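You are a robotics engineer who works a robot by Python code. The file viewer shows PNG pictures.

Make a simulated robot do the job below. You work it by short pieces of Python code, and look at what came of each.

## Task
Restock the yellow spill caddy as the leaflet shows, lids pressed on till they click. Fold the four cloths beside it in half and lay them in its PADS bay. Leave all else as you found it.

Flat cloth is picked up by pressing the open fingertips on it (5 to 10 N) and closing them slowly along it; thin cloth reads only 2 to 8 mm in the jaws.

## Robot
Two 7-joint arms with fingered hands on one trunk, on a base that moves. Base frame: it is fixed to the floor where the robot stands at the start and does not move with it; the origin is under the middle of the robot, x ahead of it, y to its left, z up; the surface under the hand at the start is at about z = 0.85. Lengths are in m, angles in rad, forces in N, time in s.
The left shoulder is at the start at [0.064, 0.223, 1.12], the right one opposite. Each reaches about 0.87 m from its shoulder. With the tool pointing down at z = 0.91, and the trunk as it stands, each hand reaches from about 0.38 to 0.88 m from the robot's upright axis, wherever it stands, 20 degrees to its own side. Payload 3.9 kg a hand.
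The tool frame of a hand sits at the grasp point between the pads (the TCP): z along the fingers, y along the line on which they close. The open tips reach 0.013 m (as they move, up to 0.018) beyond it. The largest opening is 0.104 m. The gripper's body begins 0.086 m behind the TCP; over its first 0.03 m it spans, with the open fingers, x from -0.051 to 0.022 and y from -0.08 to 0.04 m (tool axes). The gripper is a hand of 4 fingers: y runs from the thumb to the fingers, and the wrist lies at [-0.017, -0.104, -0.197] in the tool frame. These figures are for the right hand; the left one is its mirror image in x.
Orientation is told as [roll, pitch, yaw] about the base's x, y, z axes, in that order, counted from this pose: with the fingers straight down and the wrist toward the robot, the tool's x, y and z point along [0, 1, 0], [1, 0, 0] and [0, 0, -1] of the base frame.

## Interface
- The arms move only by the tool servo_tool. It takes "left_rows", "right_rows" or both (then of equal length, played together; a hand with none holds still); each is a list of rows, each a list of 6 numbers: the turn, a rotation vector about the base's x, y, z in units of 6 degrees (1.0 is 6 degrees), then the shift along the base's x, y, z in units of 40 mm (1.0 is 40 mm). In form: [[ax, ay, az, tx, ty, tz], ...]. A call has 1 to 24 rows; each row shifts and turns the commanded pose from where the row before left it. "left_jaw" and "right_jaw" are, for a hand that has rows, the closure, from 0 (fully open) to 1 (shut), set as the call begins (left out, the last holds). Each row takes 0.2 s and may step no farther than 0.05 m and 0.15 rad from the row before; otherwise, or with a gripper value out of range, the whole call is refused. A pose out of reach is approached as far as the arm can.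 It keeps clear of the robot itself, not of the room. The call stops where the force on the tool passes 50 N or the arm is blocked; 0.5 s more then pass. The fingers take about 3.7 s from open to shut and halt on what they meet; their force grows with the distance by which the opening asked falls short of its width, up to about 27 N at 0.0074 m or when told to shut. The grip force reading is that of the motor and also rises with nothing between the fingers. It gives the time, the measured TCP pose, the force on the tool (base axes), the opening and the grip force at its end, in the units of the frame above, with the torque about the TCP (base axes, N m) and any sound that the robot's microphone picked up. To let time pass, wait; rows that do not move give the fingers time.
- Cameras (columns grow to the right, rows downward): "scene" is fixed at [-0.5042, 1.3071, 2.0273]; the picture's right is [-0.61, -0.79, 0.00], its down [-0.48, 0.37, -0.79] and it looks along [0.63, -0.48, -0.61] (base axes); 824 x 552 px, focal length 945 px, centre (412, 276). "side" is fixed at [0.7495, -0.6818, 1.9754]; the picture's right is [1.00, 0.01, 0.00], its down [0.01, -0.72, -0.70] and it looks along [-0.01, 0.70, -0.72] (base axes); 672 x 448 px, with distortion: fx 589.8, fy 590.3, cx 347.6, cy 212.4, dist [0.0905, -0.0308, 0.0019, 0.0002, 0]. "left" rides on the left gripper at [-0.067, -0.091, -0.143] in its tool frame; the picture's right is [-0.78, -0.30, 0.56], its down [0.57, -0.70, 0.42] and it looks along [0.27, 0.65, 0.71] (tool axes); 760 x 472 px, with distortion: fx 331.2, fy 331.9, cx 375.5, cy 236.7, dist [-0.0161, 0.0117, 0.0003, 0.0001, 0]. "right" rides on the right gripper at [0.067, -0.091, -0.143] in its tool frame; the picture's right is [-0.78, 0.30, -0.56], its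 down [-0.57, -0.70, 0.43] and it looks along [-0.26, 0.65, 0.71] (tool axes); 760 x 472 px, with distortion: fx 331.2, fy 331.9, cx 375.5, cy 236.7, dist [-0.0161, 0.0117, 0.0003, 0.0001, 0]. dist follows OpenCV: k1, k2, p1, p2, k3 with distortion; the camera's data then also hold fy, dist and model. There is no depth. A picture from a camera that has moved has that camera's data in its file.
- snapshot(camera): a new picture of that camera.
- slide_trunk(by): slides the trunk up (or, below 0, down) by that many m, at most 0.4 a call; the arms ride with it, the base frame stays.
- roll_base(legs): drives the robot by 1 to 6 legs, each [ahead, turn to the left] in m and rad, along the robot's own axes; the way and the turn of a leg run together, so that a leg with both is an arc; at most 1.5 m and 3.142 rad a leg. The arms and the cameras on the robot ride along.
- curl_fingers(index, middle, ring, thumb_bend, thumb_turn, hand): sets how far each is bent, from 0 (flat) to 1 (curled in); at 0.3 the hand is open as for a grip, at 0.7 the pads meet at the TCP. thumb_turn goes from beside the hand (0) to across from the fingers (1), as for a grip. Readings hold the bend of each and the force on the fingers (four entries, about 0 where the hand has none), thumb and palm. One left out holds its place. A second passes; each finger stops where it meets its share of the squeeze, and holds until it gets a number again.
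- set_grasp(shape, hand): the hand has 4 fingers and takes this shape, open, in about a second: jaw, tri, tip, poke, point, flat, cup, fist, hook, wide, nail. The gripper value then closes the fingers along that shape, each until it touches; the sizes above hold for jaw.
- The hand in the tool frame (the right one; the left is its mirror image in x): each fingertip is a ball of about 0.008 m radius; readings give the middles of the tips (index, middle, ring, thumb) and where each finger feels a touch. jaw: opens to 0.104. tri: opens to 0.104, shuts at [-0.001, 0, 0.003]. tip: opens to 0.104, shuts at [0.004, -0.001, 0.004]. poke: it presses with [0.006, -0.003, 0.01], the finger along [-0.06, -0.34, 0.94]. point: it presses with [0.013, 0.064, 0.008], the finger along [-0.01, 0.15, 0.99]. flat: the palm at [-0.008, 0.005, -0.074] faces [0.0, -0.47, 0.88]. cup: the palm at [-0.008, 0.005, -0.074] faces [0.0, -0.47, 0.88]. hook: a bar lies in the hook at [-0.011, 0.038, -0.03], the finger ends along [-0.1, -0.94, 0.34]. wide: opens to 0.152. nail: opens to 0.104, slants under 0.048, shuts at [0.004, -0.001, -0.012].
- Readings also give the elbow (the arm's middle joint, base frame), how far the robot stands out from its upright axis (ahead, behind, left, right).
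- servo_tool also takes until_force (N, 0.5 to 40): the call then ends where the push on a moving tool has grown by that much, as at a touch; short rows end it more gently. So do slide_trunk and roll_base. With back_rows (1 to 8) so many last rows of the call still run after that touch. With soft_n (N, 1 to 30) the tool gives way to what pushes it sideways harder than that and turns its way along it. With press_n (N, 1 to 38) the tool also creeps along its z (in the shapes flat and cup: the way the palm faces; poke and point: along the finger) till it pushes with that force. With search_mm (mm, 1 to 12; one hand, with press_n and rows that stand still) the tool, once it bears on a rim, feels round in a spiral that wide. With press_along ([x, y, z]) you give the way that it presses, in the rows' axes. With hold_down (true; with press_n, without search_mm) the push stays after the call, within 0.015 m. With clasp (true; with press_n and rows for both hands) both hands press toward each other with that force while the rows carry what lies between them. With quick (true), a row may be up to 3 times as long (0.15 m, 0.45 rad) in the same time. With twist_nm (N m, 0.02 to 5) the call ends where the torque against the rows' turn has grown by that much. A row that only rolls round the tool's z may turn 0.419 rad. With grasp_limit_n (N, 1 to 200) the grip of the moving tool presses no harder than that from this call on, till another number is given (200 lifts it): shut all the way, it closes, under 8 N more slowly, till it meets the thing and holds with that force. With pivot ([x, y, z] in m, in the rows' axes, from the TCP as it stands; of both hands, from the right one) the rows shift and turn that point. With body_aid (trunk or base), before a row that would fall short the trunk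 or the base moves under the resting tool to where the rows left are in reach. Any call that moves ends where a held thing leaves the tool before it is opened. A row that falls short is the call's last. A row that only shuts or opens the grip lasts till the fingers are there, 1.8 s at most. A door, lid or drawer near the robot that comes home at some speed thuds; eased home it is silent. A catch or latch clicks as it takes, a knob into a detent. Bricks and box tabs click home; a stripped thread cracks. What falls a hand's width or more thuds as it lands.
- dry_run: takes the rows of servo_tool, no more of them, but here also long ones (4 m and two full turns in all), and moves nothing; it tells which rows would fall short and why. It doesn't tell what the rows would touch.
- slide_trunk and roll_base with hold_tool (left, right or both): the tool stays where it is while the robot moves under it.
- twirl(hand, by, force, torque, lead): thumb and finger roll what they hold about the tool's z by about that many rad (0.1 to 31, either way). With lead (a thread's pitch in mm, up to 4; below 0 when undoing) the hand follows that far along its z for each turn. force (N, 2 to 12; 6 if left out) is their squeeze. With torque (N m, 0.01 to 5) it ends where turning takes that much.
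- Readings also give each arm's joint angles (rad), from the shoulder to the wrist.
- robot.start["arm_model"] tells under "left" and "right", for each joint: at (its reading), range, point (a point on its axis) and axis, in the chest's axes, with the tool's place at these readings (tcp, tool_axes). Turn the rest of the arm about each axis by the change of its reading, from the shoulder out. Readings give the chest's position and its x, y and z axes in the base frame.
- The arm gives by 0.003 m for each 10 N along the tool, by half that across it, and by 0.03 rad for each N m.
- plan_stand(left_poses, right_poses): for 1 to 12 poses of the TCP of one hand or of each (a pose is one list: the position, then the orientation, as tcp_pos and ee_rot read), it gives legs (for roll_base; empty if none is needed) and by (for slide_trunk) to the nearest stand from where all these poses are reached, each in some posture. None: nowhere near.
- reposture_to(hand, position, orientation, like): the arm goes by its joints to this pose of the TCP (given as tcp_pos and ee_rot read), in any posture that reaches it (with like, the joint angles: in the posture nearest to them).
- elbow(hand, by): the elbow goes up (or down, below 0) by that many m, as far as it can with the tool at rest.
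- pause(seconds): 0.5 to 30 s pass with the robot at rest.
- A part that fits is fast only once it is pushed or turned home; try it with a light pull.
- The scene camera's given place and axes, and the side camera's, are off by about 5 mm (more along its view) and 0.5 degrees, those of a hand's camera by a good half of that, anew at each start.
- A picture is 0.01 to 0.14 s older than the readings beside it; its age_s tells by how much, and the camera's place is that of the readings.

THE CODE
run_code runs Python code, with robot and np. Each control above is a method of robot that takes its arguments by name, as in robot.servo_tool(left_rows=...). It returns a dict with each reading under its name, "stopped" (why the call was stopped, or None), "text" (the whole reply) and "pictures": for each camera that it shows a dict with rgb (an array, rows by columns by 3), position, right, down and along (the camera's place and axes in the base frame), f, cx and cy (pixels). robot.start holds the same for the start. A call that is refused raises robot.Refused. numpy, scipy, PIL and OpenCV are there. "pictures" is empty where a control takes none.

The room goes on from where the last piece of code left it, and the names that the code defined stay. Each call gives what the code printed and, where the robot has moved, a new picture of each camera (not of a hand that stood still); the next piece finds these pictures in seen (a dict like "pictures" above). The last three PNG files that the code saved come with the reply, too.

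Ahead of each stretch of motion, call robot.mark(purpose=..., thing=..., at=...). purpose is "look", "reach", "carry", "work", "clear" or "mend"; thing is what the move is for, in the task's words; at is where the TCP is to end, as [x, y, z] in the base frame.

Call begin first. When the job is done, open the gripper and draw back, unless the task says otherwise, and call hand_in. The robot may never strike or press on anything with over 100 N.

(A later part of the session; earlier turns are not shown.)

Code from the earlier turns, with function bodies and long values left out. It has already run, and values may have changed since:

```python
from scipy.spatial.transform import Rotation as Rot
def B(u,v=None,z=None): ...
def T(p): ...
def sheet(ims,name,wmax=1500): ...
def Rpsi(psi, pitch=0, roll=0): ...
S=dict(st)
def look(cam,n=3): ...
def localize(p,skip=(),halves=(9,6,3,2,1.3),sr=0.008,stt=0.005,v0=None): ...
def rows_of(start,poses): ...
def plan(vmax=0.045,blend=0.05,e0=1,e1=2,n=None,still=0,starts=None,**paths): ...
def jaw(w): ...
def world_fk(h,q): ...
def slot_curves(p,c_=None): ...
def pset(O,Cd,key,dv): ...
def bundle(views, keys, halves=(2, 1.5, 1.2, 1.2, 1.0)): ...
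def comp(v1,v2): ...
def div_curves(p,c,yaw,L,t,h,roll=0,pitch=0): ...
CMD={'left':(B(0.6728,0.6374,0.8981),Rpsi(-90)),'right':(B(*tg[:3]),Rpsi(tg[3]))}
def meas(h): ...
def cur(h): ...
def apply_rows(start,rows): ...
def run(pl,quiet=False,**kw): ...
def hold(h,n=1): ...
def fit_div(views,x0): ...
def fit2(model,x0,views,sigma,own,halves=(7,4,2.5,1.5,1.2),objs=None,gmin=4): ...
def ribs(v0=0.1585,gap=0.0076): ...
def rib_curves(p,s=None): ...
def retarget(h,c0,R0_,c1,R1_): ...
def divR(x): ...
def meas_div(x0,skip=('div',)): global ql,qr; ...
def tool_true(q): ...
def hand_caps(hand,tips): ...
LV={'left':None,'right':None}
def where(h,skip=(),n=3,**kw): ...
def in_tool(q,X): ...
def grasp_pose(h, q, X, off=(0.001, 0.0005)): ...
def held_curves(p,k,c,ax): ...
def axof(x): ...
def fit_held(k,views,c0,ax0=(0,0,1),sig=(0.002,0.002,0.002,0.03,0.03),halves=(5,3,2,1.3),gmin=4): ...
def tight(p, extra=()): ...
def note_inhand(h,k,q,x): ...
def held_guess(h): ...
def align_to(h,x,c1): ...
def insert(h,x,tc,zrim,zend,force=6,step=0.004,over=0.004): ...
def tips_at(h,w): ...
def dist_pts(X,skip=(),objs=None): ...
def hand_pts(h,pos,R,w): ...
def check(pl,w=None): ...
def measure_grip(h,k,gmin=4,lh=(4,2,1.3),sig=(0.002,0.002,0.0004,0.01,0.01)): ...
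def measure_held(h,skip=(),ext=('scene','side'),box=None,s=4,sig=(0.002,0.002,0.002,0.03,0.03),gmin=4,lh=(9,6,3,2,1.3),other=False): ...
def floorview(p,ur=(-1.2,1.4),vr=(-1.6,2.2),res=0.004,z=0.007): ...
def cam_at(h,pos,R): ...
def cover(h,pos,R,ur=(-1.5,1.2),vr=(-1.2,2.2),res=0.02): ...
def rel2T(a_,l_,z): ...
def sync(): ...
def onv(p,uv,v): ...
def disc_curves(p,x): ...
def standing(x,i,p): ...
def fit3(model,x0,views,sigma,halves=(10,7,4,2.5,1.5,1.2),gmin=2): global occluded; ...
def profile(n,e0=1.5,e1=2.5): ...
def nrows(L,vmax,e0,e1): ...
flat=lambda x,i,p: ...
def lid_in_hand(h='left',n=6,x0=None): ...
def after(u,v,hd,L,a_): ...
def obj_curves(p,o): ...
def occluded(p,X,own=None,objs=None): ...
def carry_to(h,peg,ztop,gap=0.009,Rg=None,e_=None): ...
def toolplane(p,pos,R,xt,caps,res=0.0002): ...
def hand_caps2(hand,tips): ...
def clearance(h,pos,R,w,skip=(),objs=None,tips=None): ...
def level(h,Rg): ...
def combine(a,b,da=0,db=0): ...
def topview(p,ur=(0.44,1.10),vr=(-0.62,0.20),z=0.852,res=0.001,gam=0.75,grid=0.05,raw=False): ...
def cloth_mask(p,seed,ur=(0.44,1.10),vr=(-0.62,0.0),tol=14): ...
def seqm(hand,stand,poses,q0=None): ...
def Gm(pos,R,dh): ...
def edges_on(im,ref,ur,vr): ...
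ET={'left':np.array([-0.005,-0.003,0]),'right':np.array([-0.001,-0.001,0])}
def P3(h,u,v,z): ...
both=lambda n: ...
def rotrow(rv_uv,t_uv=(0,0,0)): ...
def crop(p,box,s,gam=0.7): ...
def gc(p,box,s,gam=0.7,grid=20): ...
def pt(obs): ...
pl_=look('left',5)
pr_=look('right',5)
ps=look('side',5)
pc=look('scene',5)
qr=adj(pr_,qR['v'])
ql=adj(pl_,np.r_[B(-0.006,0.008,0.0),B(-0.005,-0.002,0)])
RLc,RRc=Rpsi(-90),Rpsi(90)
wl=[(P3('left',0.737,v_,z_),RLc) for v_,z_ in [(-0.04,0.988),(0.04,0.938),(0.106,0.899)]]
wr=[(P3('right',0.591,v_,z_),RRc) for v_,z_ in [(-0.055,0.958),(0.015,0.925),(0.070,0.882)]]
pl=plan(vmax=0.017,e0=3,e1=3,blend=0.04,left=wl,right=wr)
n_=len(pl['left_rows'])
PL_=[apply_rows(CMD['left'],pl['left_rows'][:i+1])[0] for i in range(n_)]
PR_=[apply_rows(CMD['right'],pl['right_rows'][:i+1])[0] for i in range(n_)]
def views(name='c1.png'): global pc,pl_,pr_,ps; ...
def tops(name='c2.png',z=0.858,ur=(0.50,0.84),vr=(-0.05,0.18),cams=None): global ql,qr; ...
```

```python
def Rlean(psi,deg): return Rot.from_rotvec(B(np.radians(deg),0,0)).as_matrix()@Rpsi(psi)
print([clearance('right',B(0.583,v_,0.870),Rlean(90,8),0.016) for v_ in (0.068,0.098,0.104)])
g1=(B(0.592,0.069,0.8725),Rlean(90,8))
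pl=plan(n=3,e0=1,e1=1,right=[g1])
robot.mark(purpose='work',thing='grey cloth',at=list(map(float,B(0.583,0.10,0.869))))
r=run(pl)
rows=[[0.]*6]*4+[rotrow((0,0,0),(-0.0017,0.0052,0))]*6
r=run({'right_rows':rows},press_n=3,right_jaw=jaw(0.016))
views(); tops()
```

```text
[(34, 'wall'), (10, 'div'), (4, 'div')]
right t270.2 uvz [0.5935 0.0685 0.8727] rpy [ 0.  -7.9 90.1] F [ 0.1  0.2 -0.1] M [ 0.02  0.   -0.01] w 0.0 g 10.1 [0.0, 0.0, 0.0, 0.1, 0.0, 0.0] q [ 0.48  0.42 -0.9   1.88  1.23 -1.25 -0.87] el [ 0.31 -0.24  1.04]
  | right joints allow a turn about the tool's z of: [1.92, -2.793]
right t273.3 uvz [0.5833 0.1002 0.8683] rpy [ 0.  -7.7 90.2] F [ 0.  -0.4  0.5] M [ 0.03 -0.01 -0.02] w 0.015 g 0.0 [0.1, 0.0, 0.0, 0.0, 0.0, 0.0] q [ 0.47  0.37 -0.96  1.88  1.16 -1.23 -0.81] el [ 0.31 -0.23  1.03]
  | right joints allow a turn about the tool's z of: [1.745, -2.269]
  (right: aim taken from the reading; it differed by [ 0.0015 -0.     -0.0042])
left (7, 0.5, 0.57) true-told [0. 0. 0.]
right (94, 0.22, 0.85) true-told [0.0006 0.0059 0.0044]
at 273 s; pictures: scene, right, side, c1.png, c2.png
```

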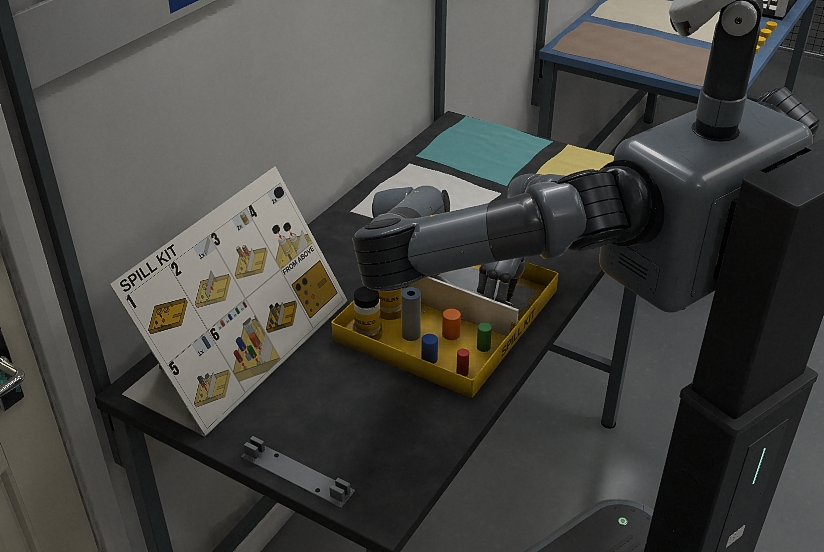

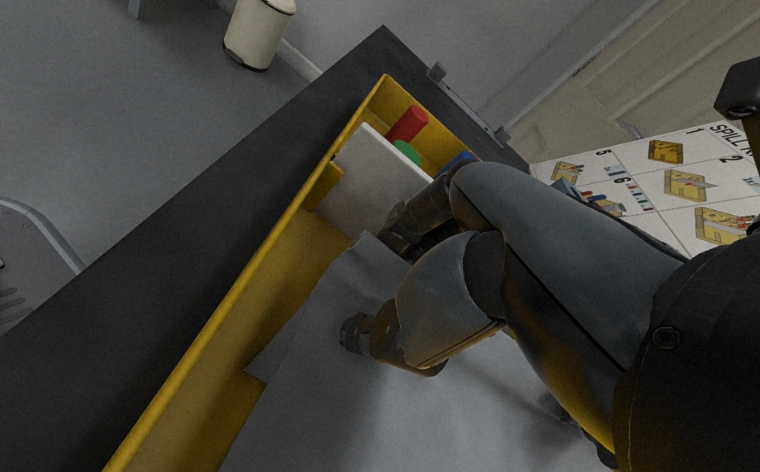

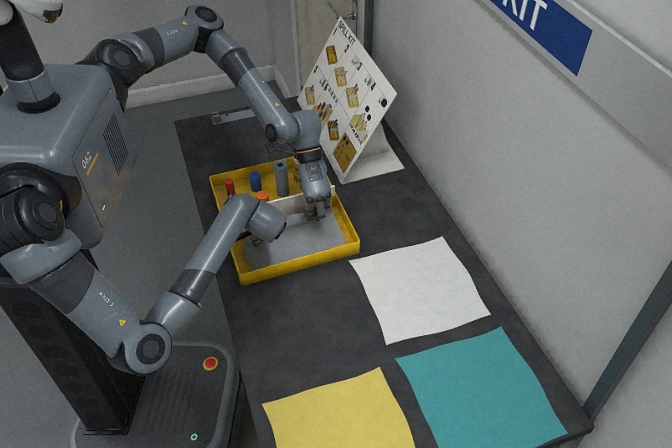

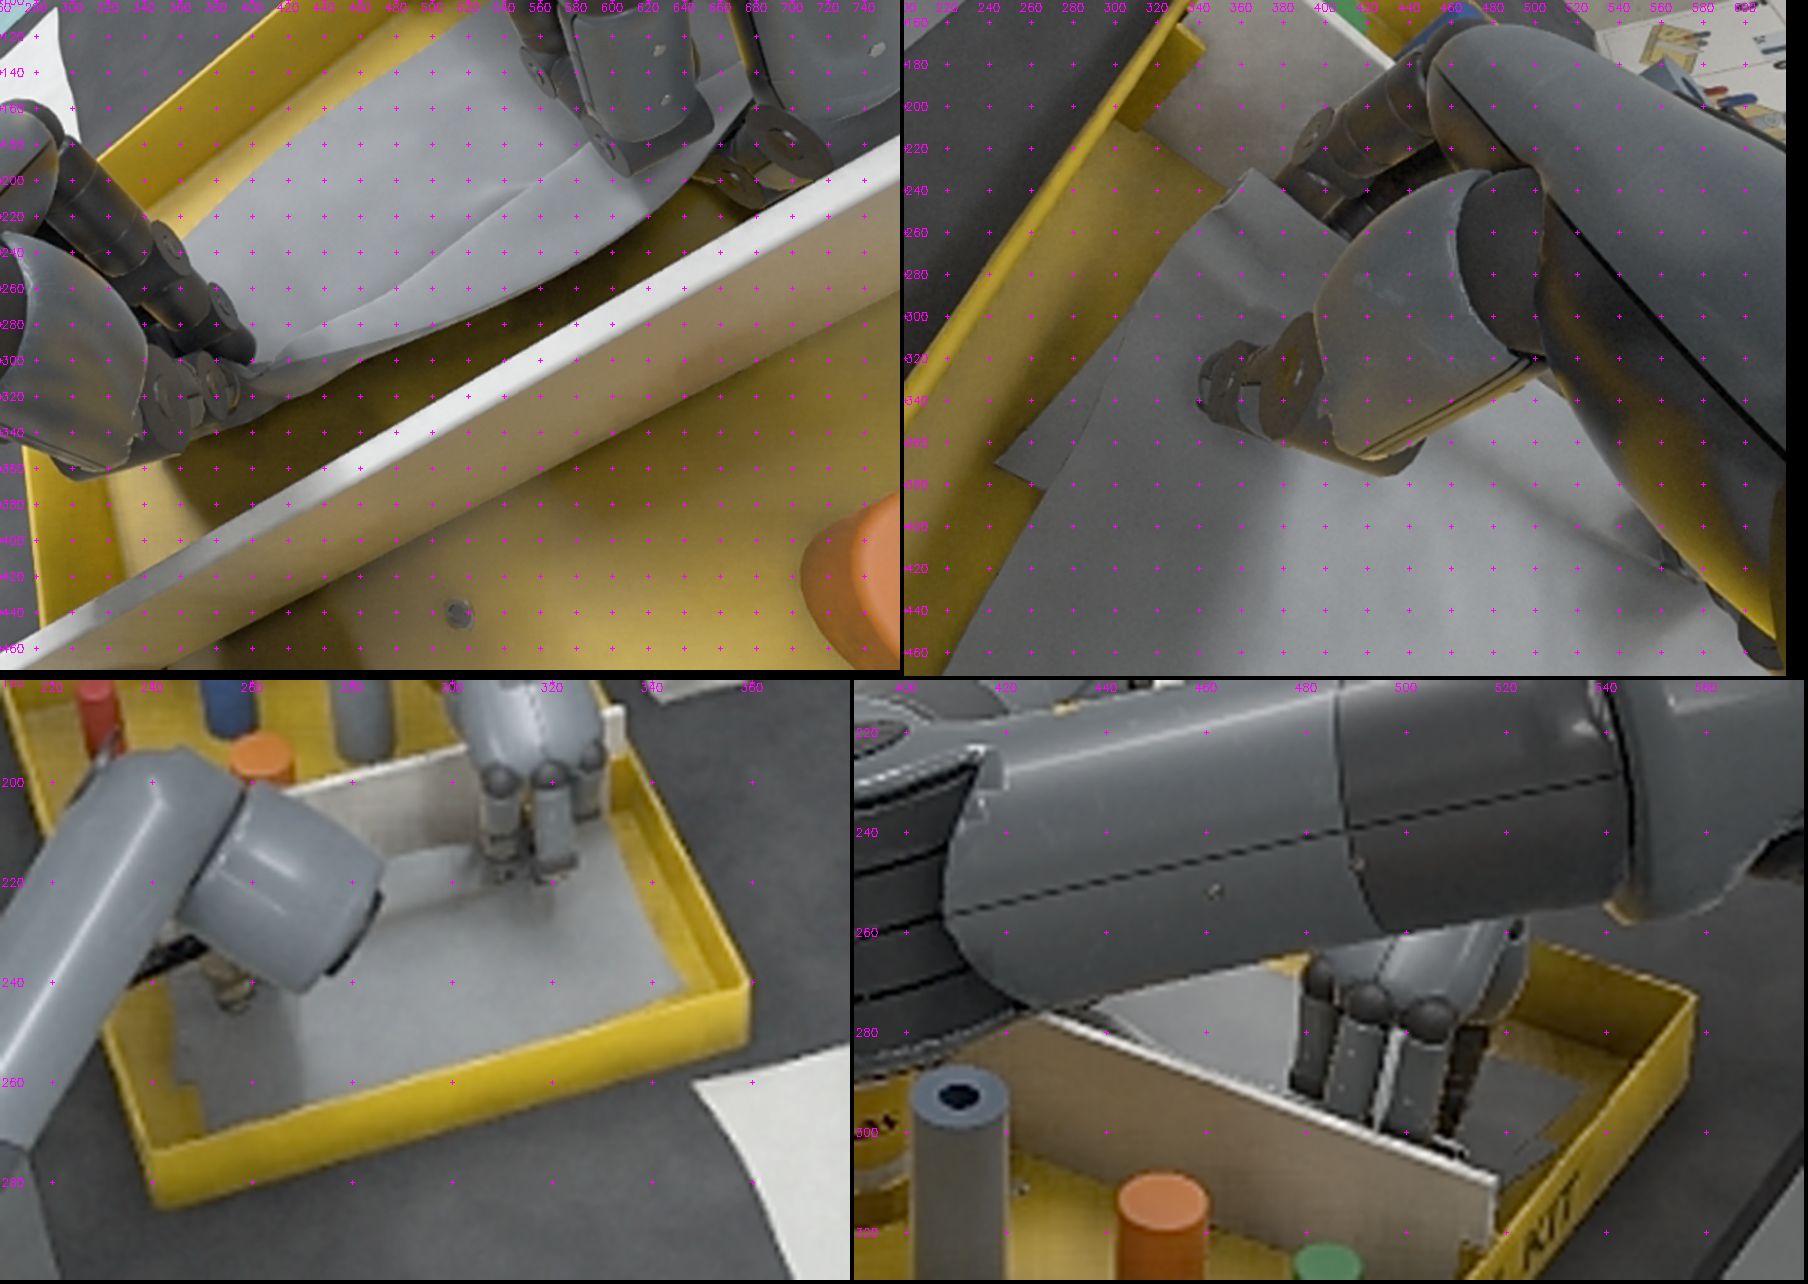

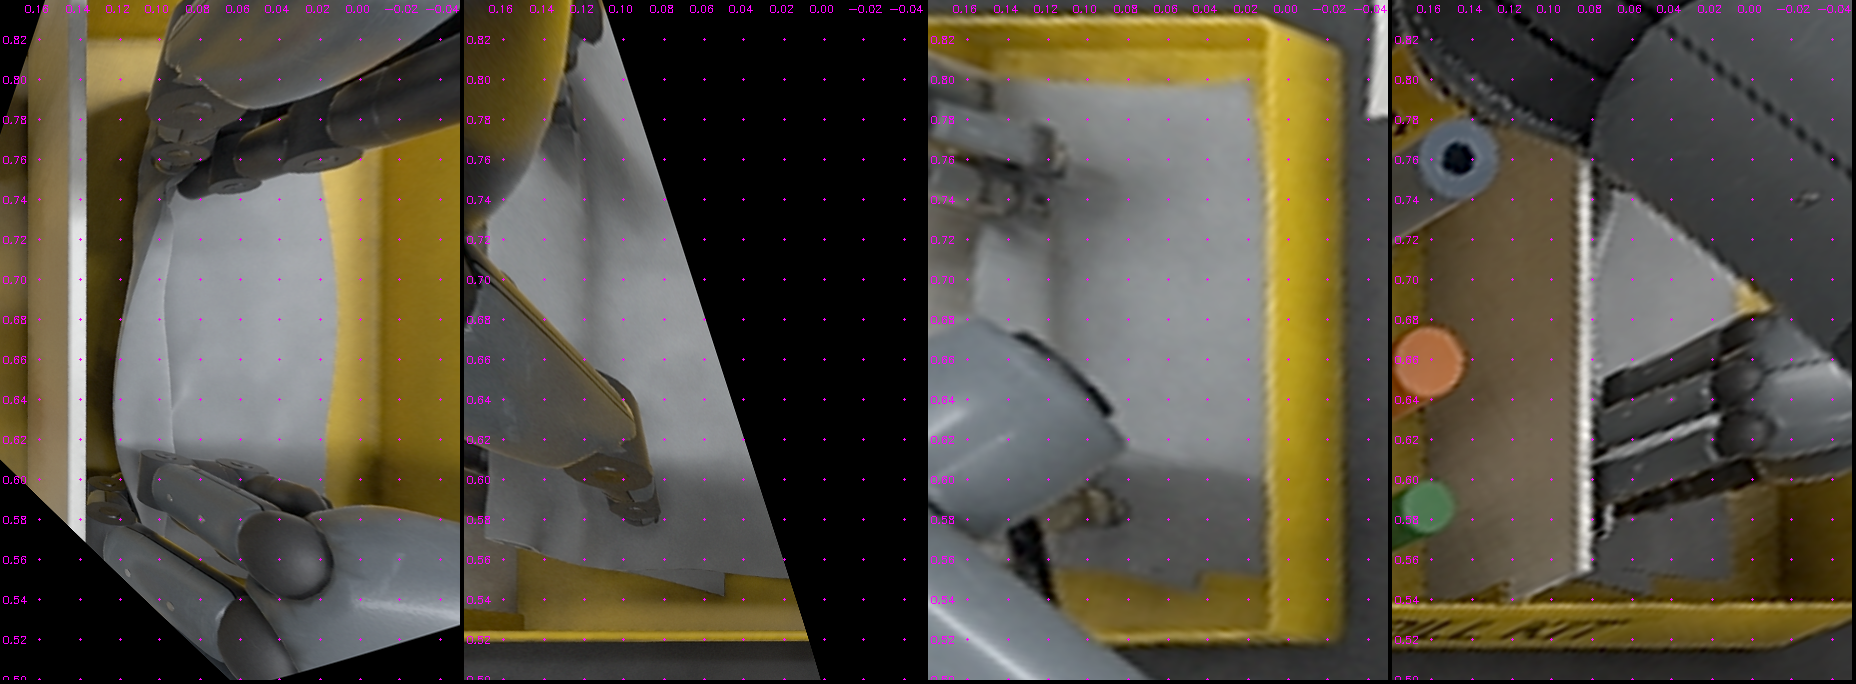

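```python
pL,RL=CMD['left']; pR,RR=CMD['right']
wr=[(B(0.583,0.104,0.895),Rlean(90,8),0.02),(B(0.583,0.118,0.925),Rlean(90,8),0.015),(B(0.583,0.10,0.955),Rlean(90,8))]
wl=[(pL+[0,0,0.03],RL,0.02),(pL+B(0.0,0.0,0.09),RL)]
plR=plan(vmax=0.014,e0=2,e1=2,right=wr); plL=plan(vmax=0.02,e0=2,e1=2,left=wl)
pl=combine(plL,plR,4,0); check(pl,{'left':0.02,'right':0.02})
robot.mark(purpose='clear',thing='grey cloth',at=list(map(float,wr[-1][0])))
r=run(pl,left_jaw=jaw(0.02),right_jaw=jaw(0.02))
views(); tops()
```

```text
left 5:div 5:div 5:div 5:div 7:div 9:div 20:div 30 44 55 60
   right 6:div 5:div 3:div 5:div 5:div 14:div 26 35 39 39 39
   hh 85 83 75 65 60 60 67 75 84 85 86
left t276.0 uvz [0.7426 0.1094 0.9892] rpy [  0.2   0.2 -90.2] F [-0.4 -0.1 -0.1] M [ 0.   -0.05  0.  ] w 0.0192 g 0.0 [0.0, 0.1, 0.0, 0.0, 0.1, 0.0] q [ 0.89  1.46 -1.08  2.14  1.72 -0.74 -0.43] el [0.58 0.5  1.28]
right t276.0 uvz [0.5832 0.1005 0.9542] rpy [-0.2 -8.4 90.2] F [ 0.  -0.2 -0.6] M [ 0.06  0.02 -0.01] w 0.0213 g 0.0 [0.0, 0.0, 0.0, 0.0, 0.0, 0.0] q [ 0.55  0.39 -0.87  2.05  1.22 -1.35 -0.65] el [ 0.33 -0.24  1.05]
  | left joints allow a turn about the tool's z of: [2.967, -2.793]
  | right joints allow a turn about the tool's z of: [2.094, -2.269]
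left (18, 0.87, 0.28) true-told [0. 0. 0.]
right (159, 0.18, 0.87) true-told [0.0003 0.0008 0.0061]
at 276 s; pictures: scene, right, left, side, c1.png, c2.png
```

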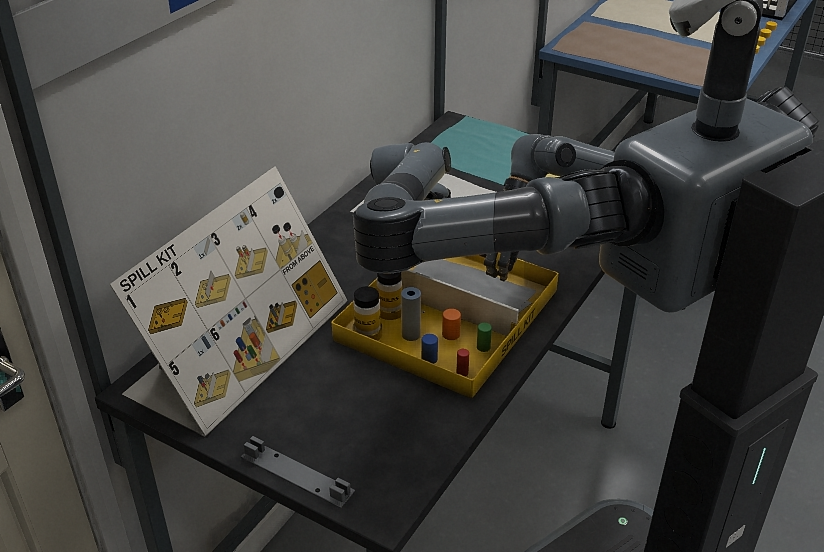

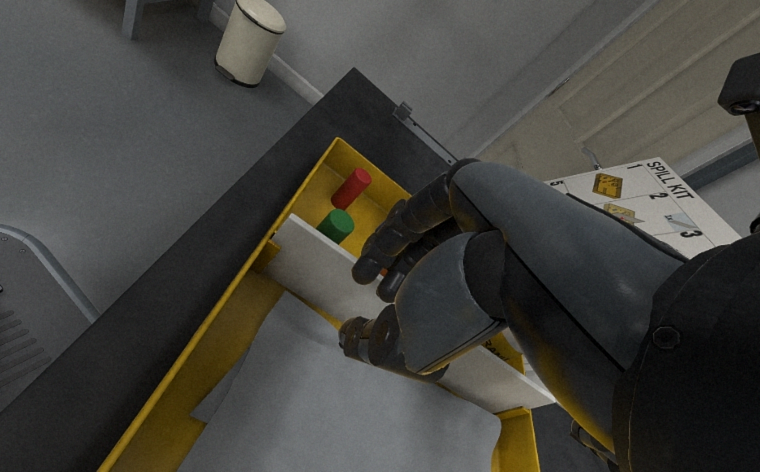

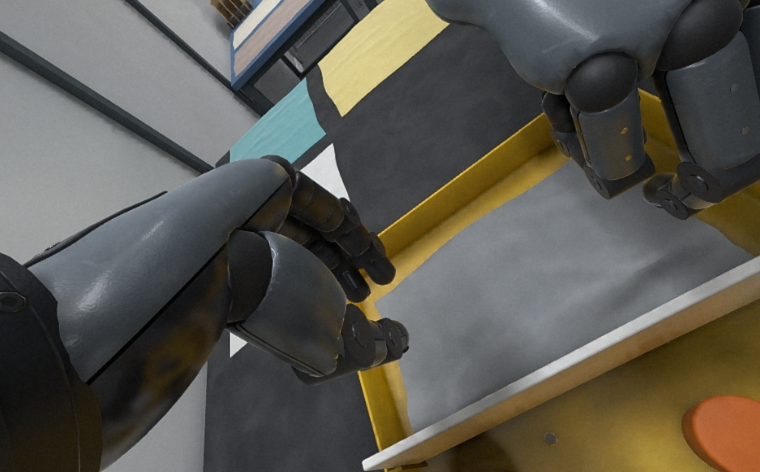

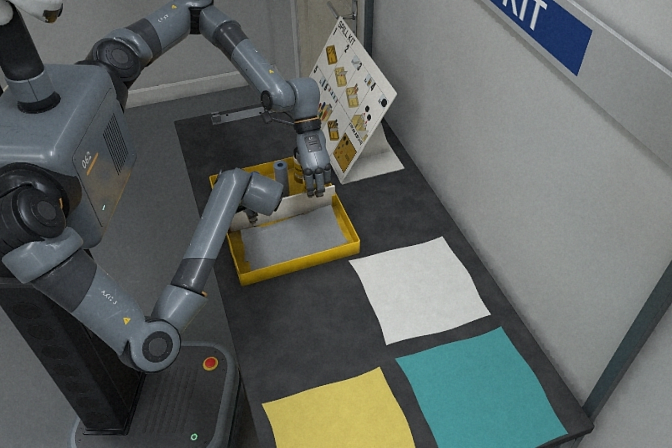

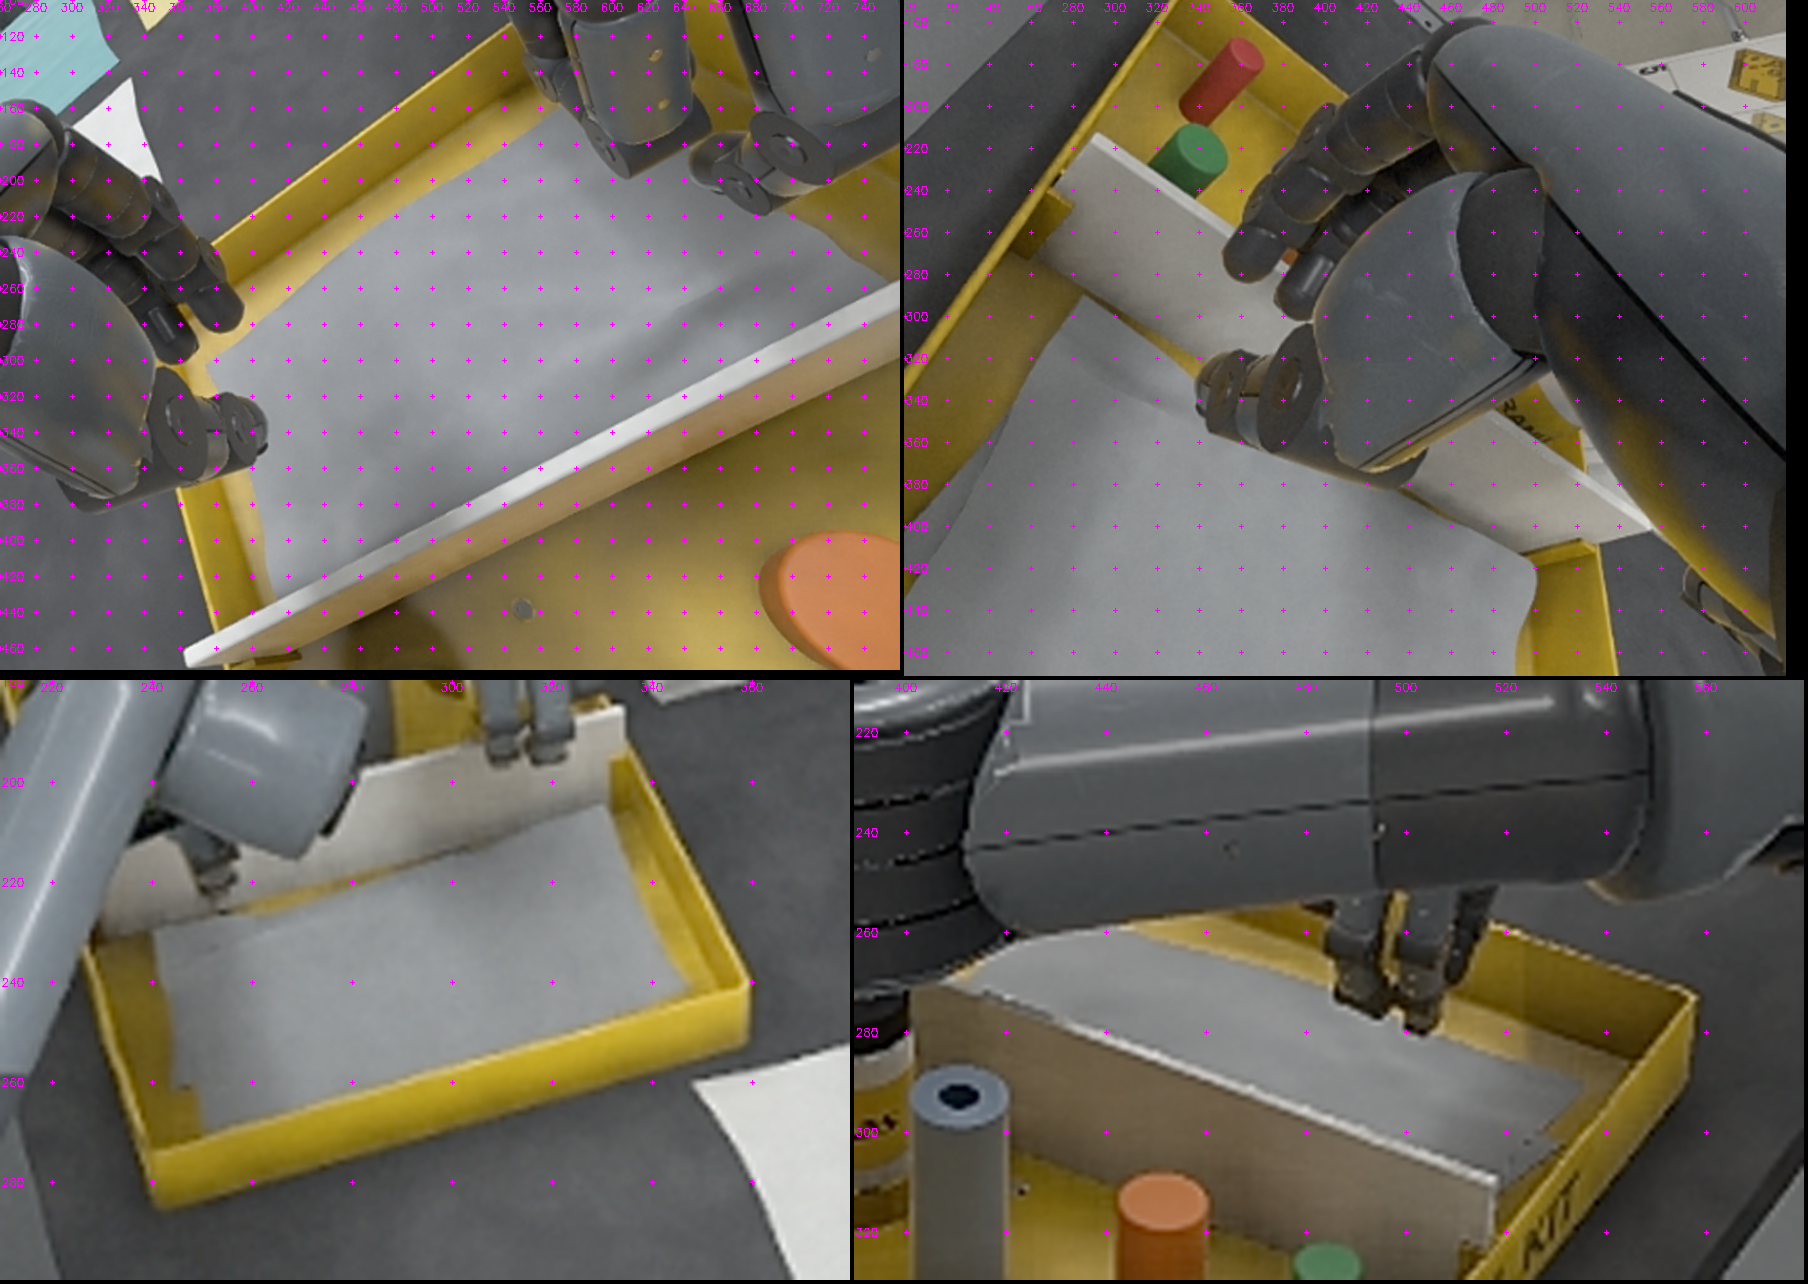

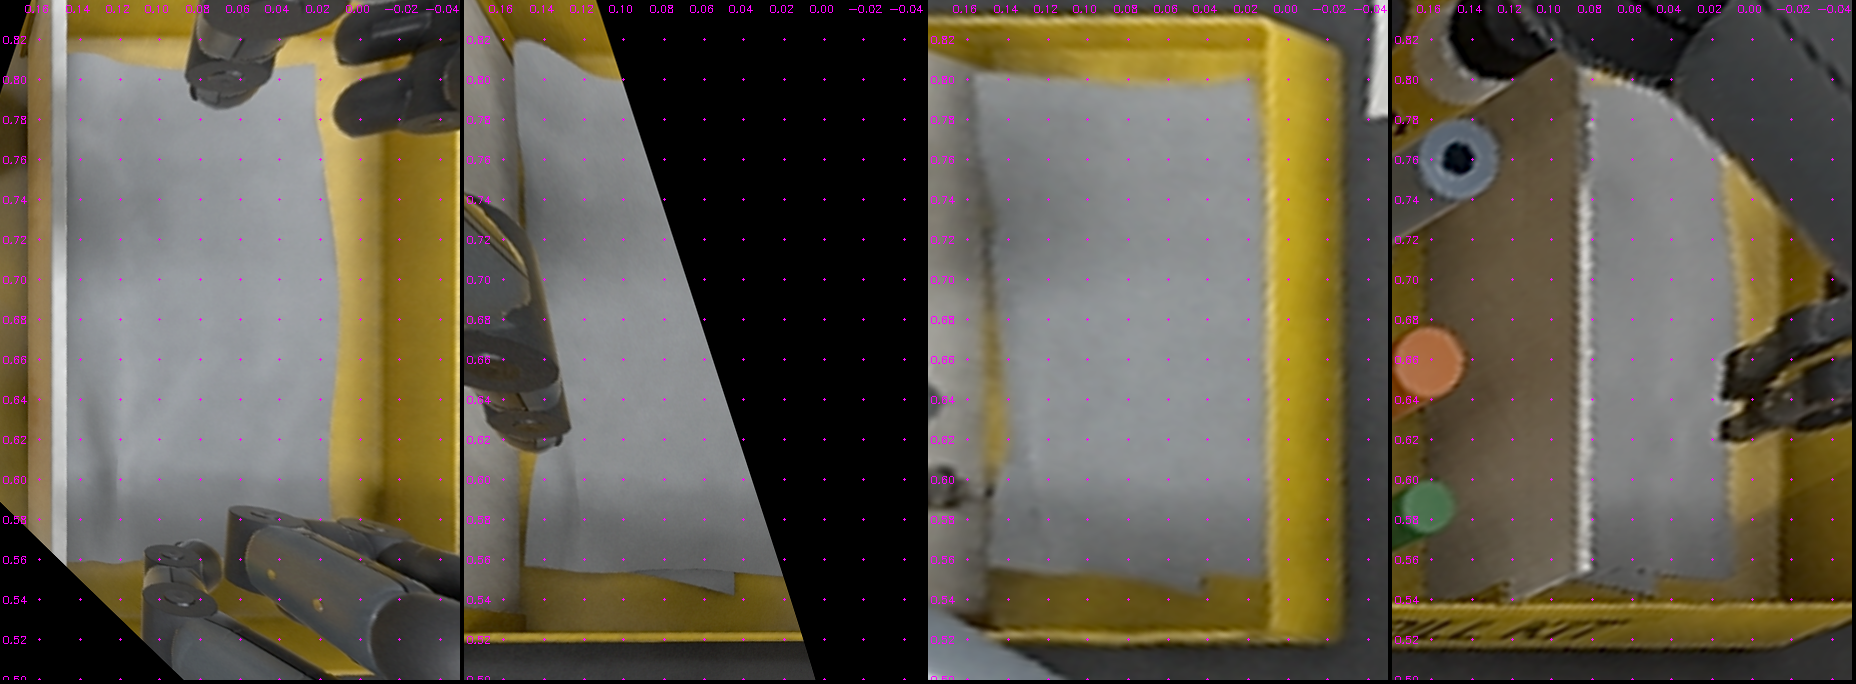

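```python
g1=(B(0.585,0.059,0.871),Rlean(90,0.3))
pl=plan(n=9,e0=2,e1=3,right=[(B(0.585,0.060,0.92),Rlean(90,2),0.03),g1]); check(pl,{'right':0.06,'left':0.02})
robot.mark(purpose='mend',thing='grey cloth',at=list(map(float,g1[0])))
r=run(pl,right_jaw=jaw(0.06))
r=run(hold('right',5),press_n=4)
r=run(hold('right',5),press_n=4,right_jaw=jaw(0.035))
print(S['right_fingertips']); views(); tops()
```

```text
right 27 27 33 37 34 27 25 24 24
   hh 87 88 87 87 88 89 91 92 93
right t278.2 uvz [0.5851 0.0597 0.8702] rpy [ 0.1 -0.9 89.7] F [-0.3 -0.1 -0.4] M [ 0.03 -0.02 -0.02] w 0.0582 g 0.2 [0.0, 0.1, 0.0, 0.0, 0.0, 0.1] q [ 0.51  0.44 -0.96  1.92  1.13 -1.29 -0.76] el [ 0.31 -0.25  1.04]
  | right joints allow a turn about the tool's z of: [2.094, -1.222]
right t279.4 uvz [0.5847 0.0599 0.865 ] rpy [ 0.1 -0.7 89.6] F [-0.7 -0.6  4.5] M [-0.18  0.01 -0.03] w 0.0591 g 0.1 [0.1, 0.0, 0.0, 0.0, 0.0, 0.1] q [ 0.51  0.44 -0.97  1.91  1.12 -1.28 -0.77] el [ 0.31 -0.25  1.04]
  | right joints allow a turn about the tool's z of: [2.094, -1.222]
  (right: aim taken from the reading; it differed by [-0.0003  0.0009 -0.006 ])
right t281.3 uvz [0.585  0.0606 0.8649] rpy [ 0.1 -0.9 89.7] F [-0.1  1.   6.2] M [-0.02  0.02 -0.01] w 0.024 g 0.8 [0.1, 0.0, 0.0, 0.0, 0.0, 0.0] q [ 0.51  0.44 -0.97  1.91  1.13 -1.28 -0.77] el [ 0.31 -0.25  1.04]
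  | right joints allow a turn about the tool's z of: [2.094, -1.222]
  (right: aim taken from the reading; it differed by [ 0.0003  0.0007 -0.0001])
[[0.0083, 0.0197, 0.0042], [-0.0113, 0.02, 0.0022], [-0.0306, -0.0056, -0.0592], [0.0007, -0.0153, 0.0021]]
left (24, 1.02, 0.25) true-told [0. 0. 0.]
right (139, 0.26, 0.8) true-told [0.0004 0.003  0.006 ]
at 281 s; pictures: scene, right, side, c1.png, c2.png
```

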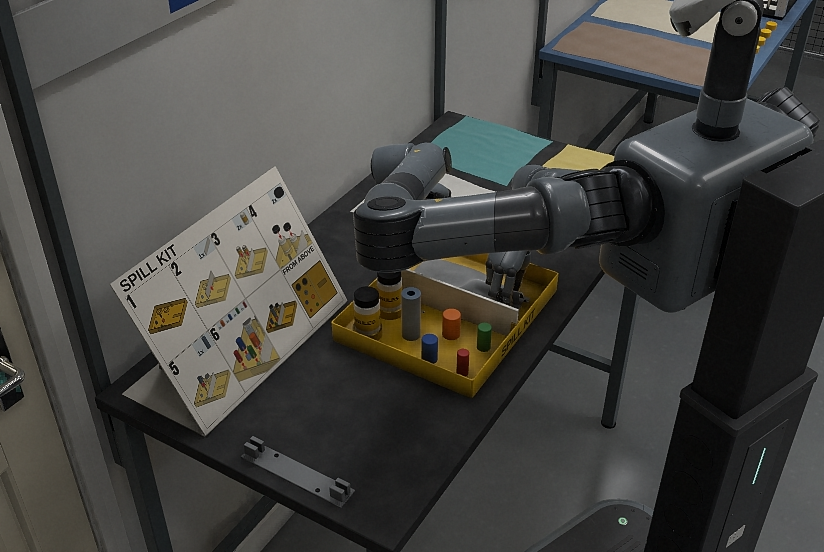

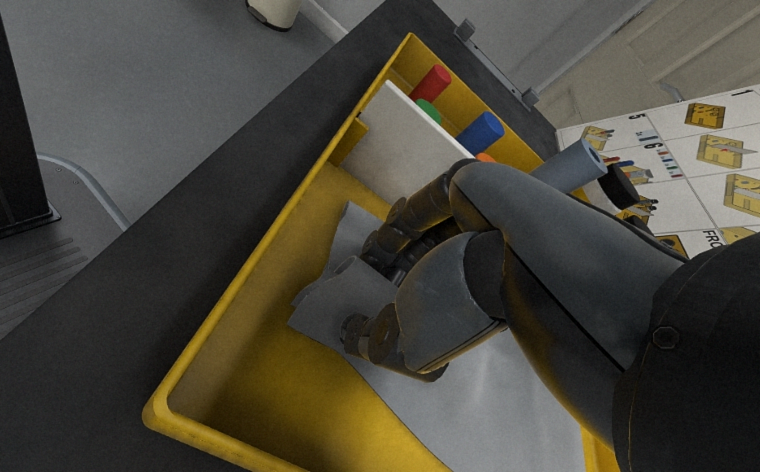

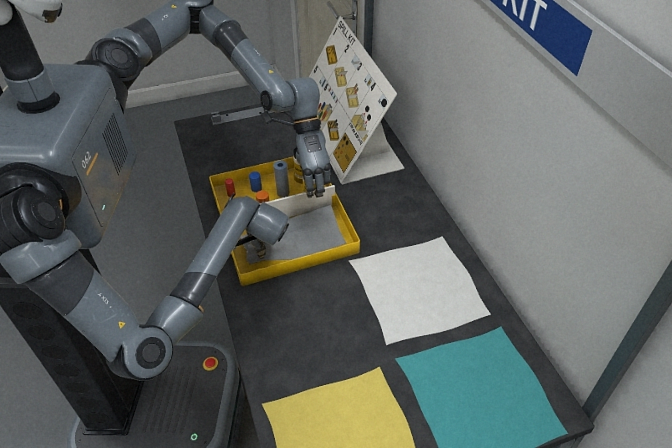

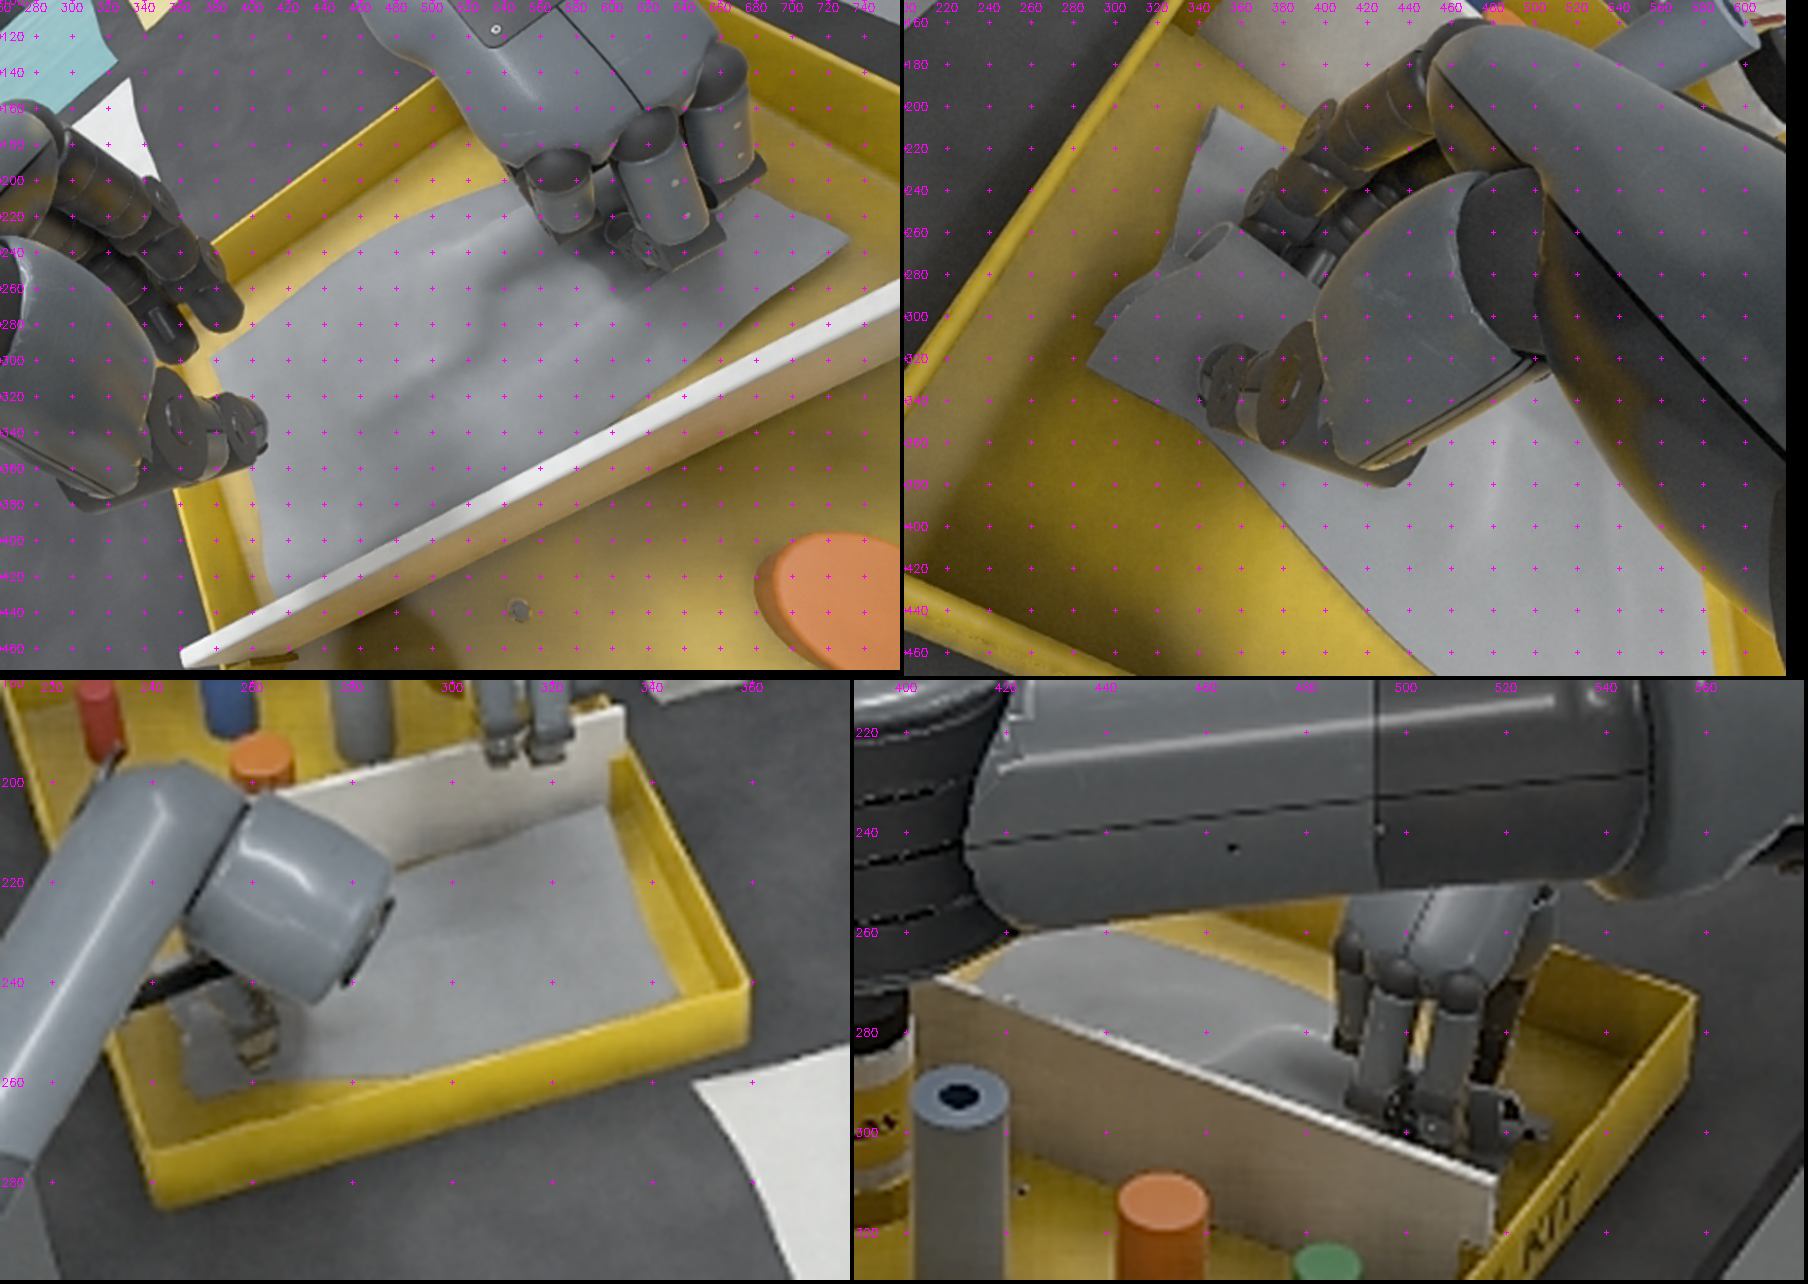

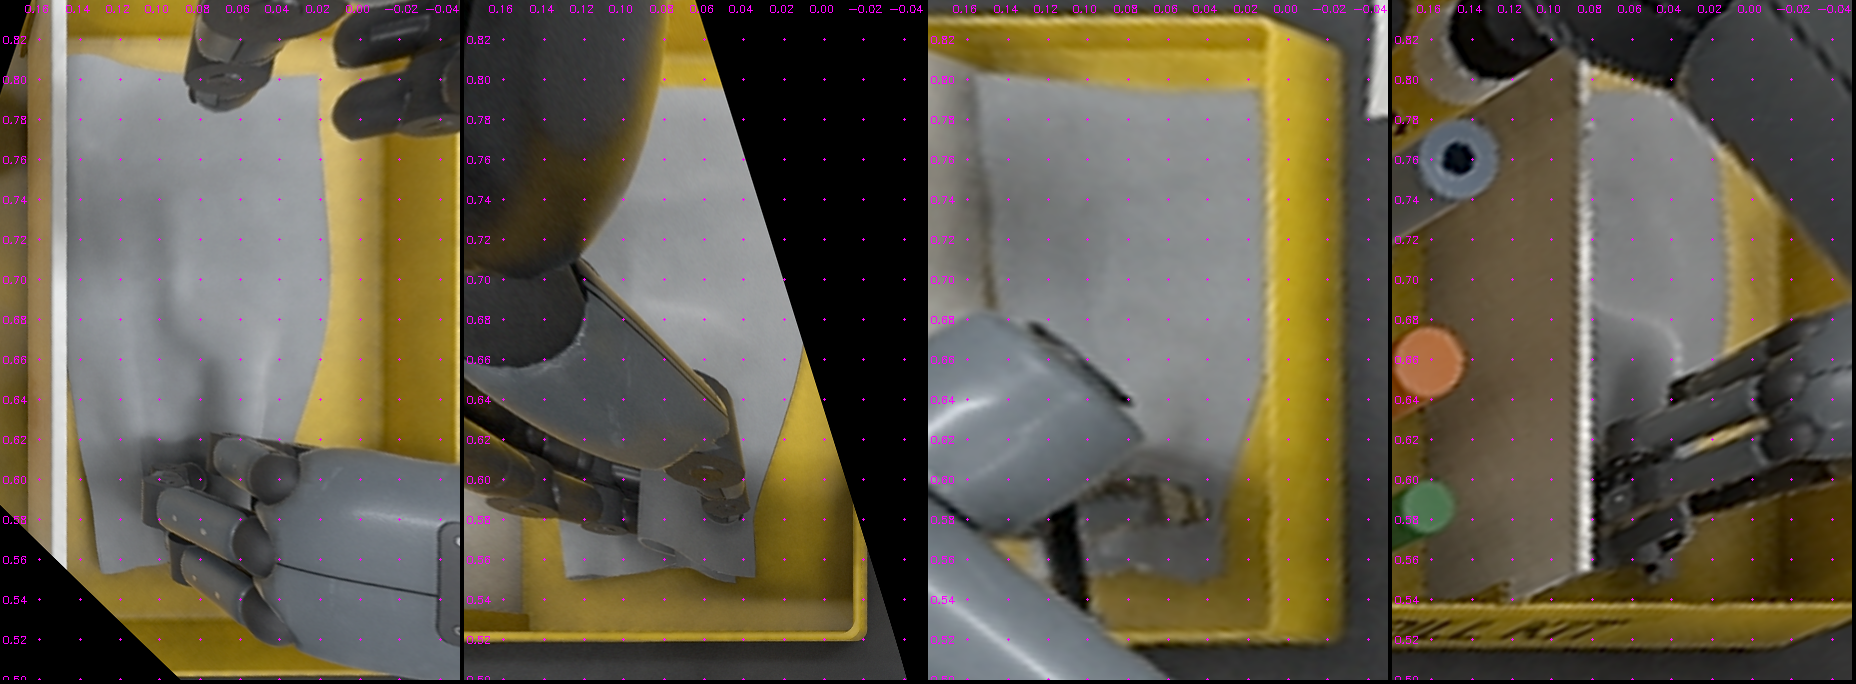

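```python
pR,RR=CMD['right']; tipv=RR@np.array([0,-0.0153,0.004])
P_=[(pR+B(0,-0.018*(i+1)/4,0),RR) for i in range(4)]
piv=P_[-1][0]+tipv
for a_ in (5,10,15):
    Q_=Rot.from_rotvec(B(np.radians(a_),0,0)).as_matrix(); P_.append((piv-Q_@tipv,Q_@RR))
pl={'right_rows':rows_of(CMD['right'],P_)+[[0.]*6]*2}; check(pl,{'right':0.024,'left':0.02})
r=run(pl,press_n=4)
print(S['right_fingertips']); views(); tops()
```

```text
right 27 23 19:wall 15:wall 10:wall 6:wall 1:wall 1:wall 1:wall
   hh 94 95 96 96 98 99 101 101 101
right t283.3 uvz [0.5854 0.0395 0.8693] rpy [ -0.1 -15.6  89.6] F [ 0.1 -1.7  6.7] M [-0.09  0.02 -0.01] w 0.0228 g 0.6 [0.0, 0.0, 0.0, 0.0, 0.1, 0.1] q [ 0.41  0.5  -0.81  1.88  1.41 -1.22 -1.03] el [ 0.28 -0.26  1.04]
  | right joints allow a turn about the tool's z of: [2.094, -2.793]
  (right: aim taken from the reading; it differed by [ 0.0004 -0.0015  0.0006])
[[0.0075, 0.0189, 0.0038], [-0.0106, 0.0189, 0.0034], [-0.0304, -0.0069, -0.0564], [-0.0002, -0.0156, 0.0016]]
left (18, 0.7, 0.39) true-told [0. 0. 0.]
right (101, 0.19, 0.79) true-told [0.0006 0.0003 0.0054]
at 283 s; pictures: scene, right, side, c1.png, c2.png
```

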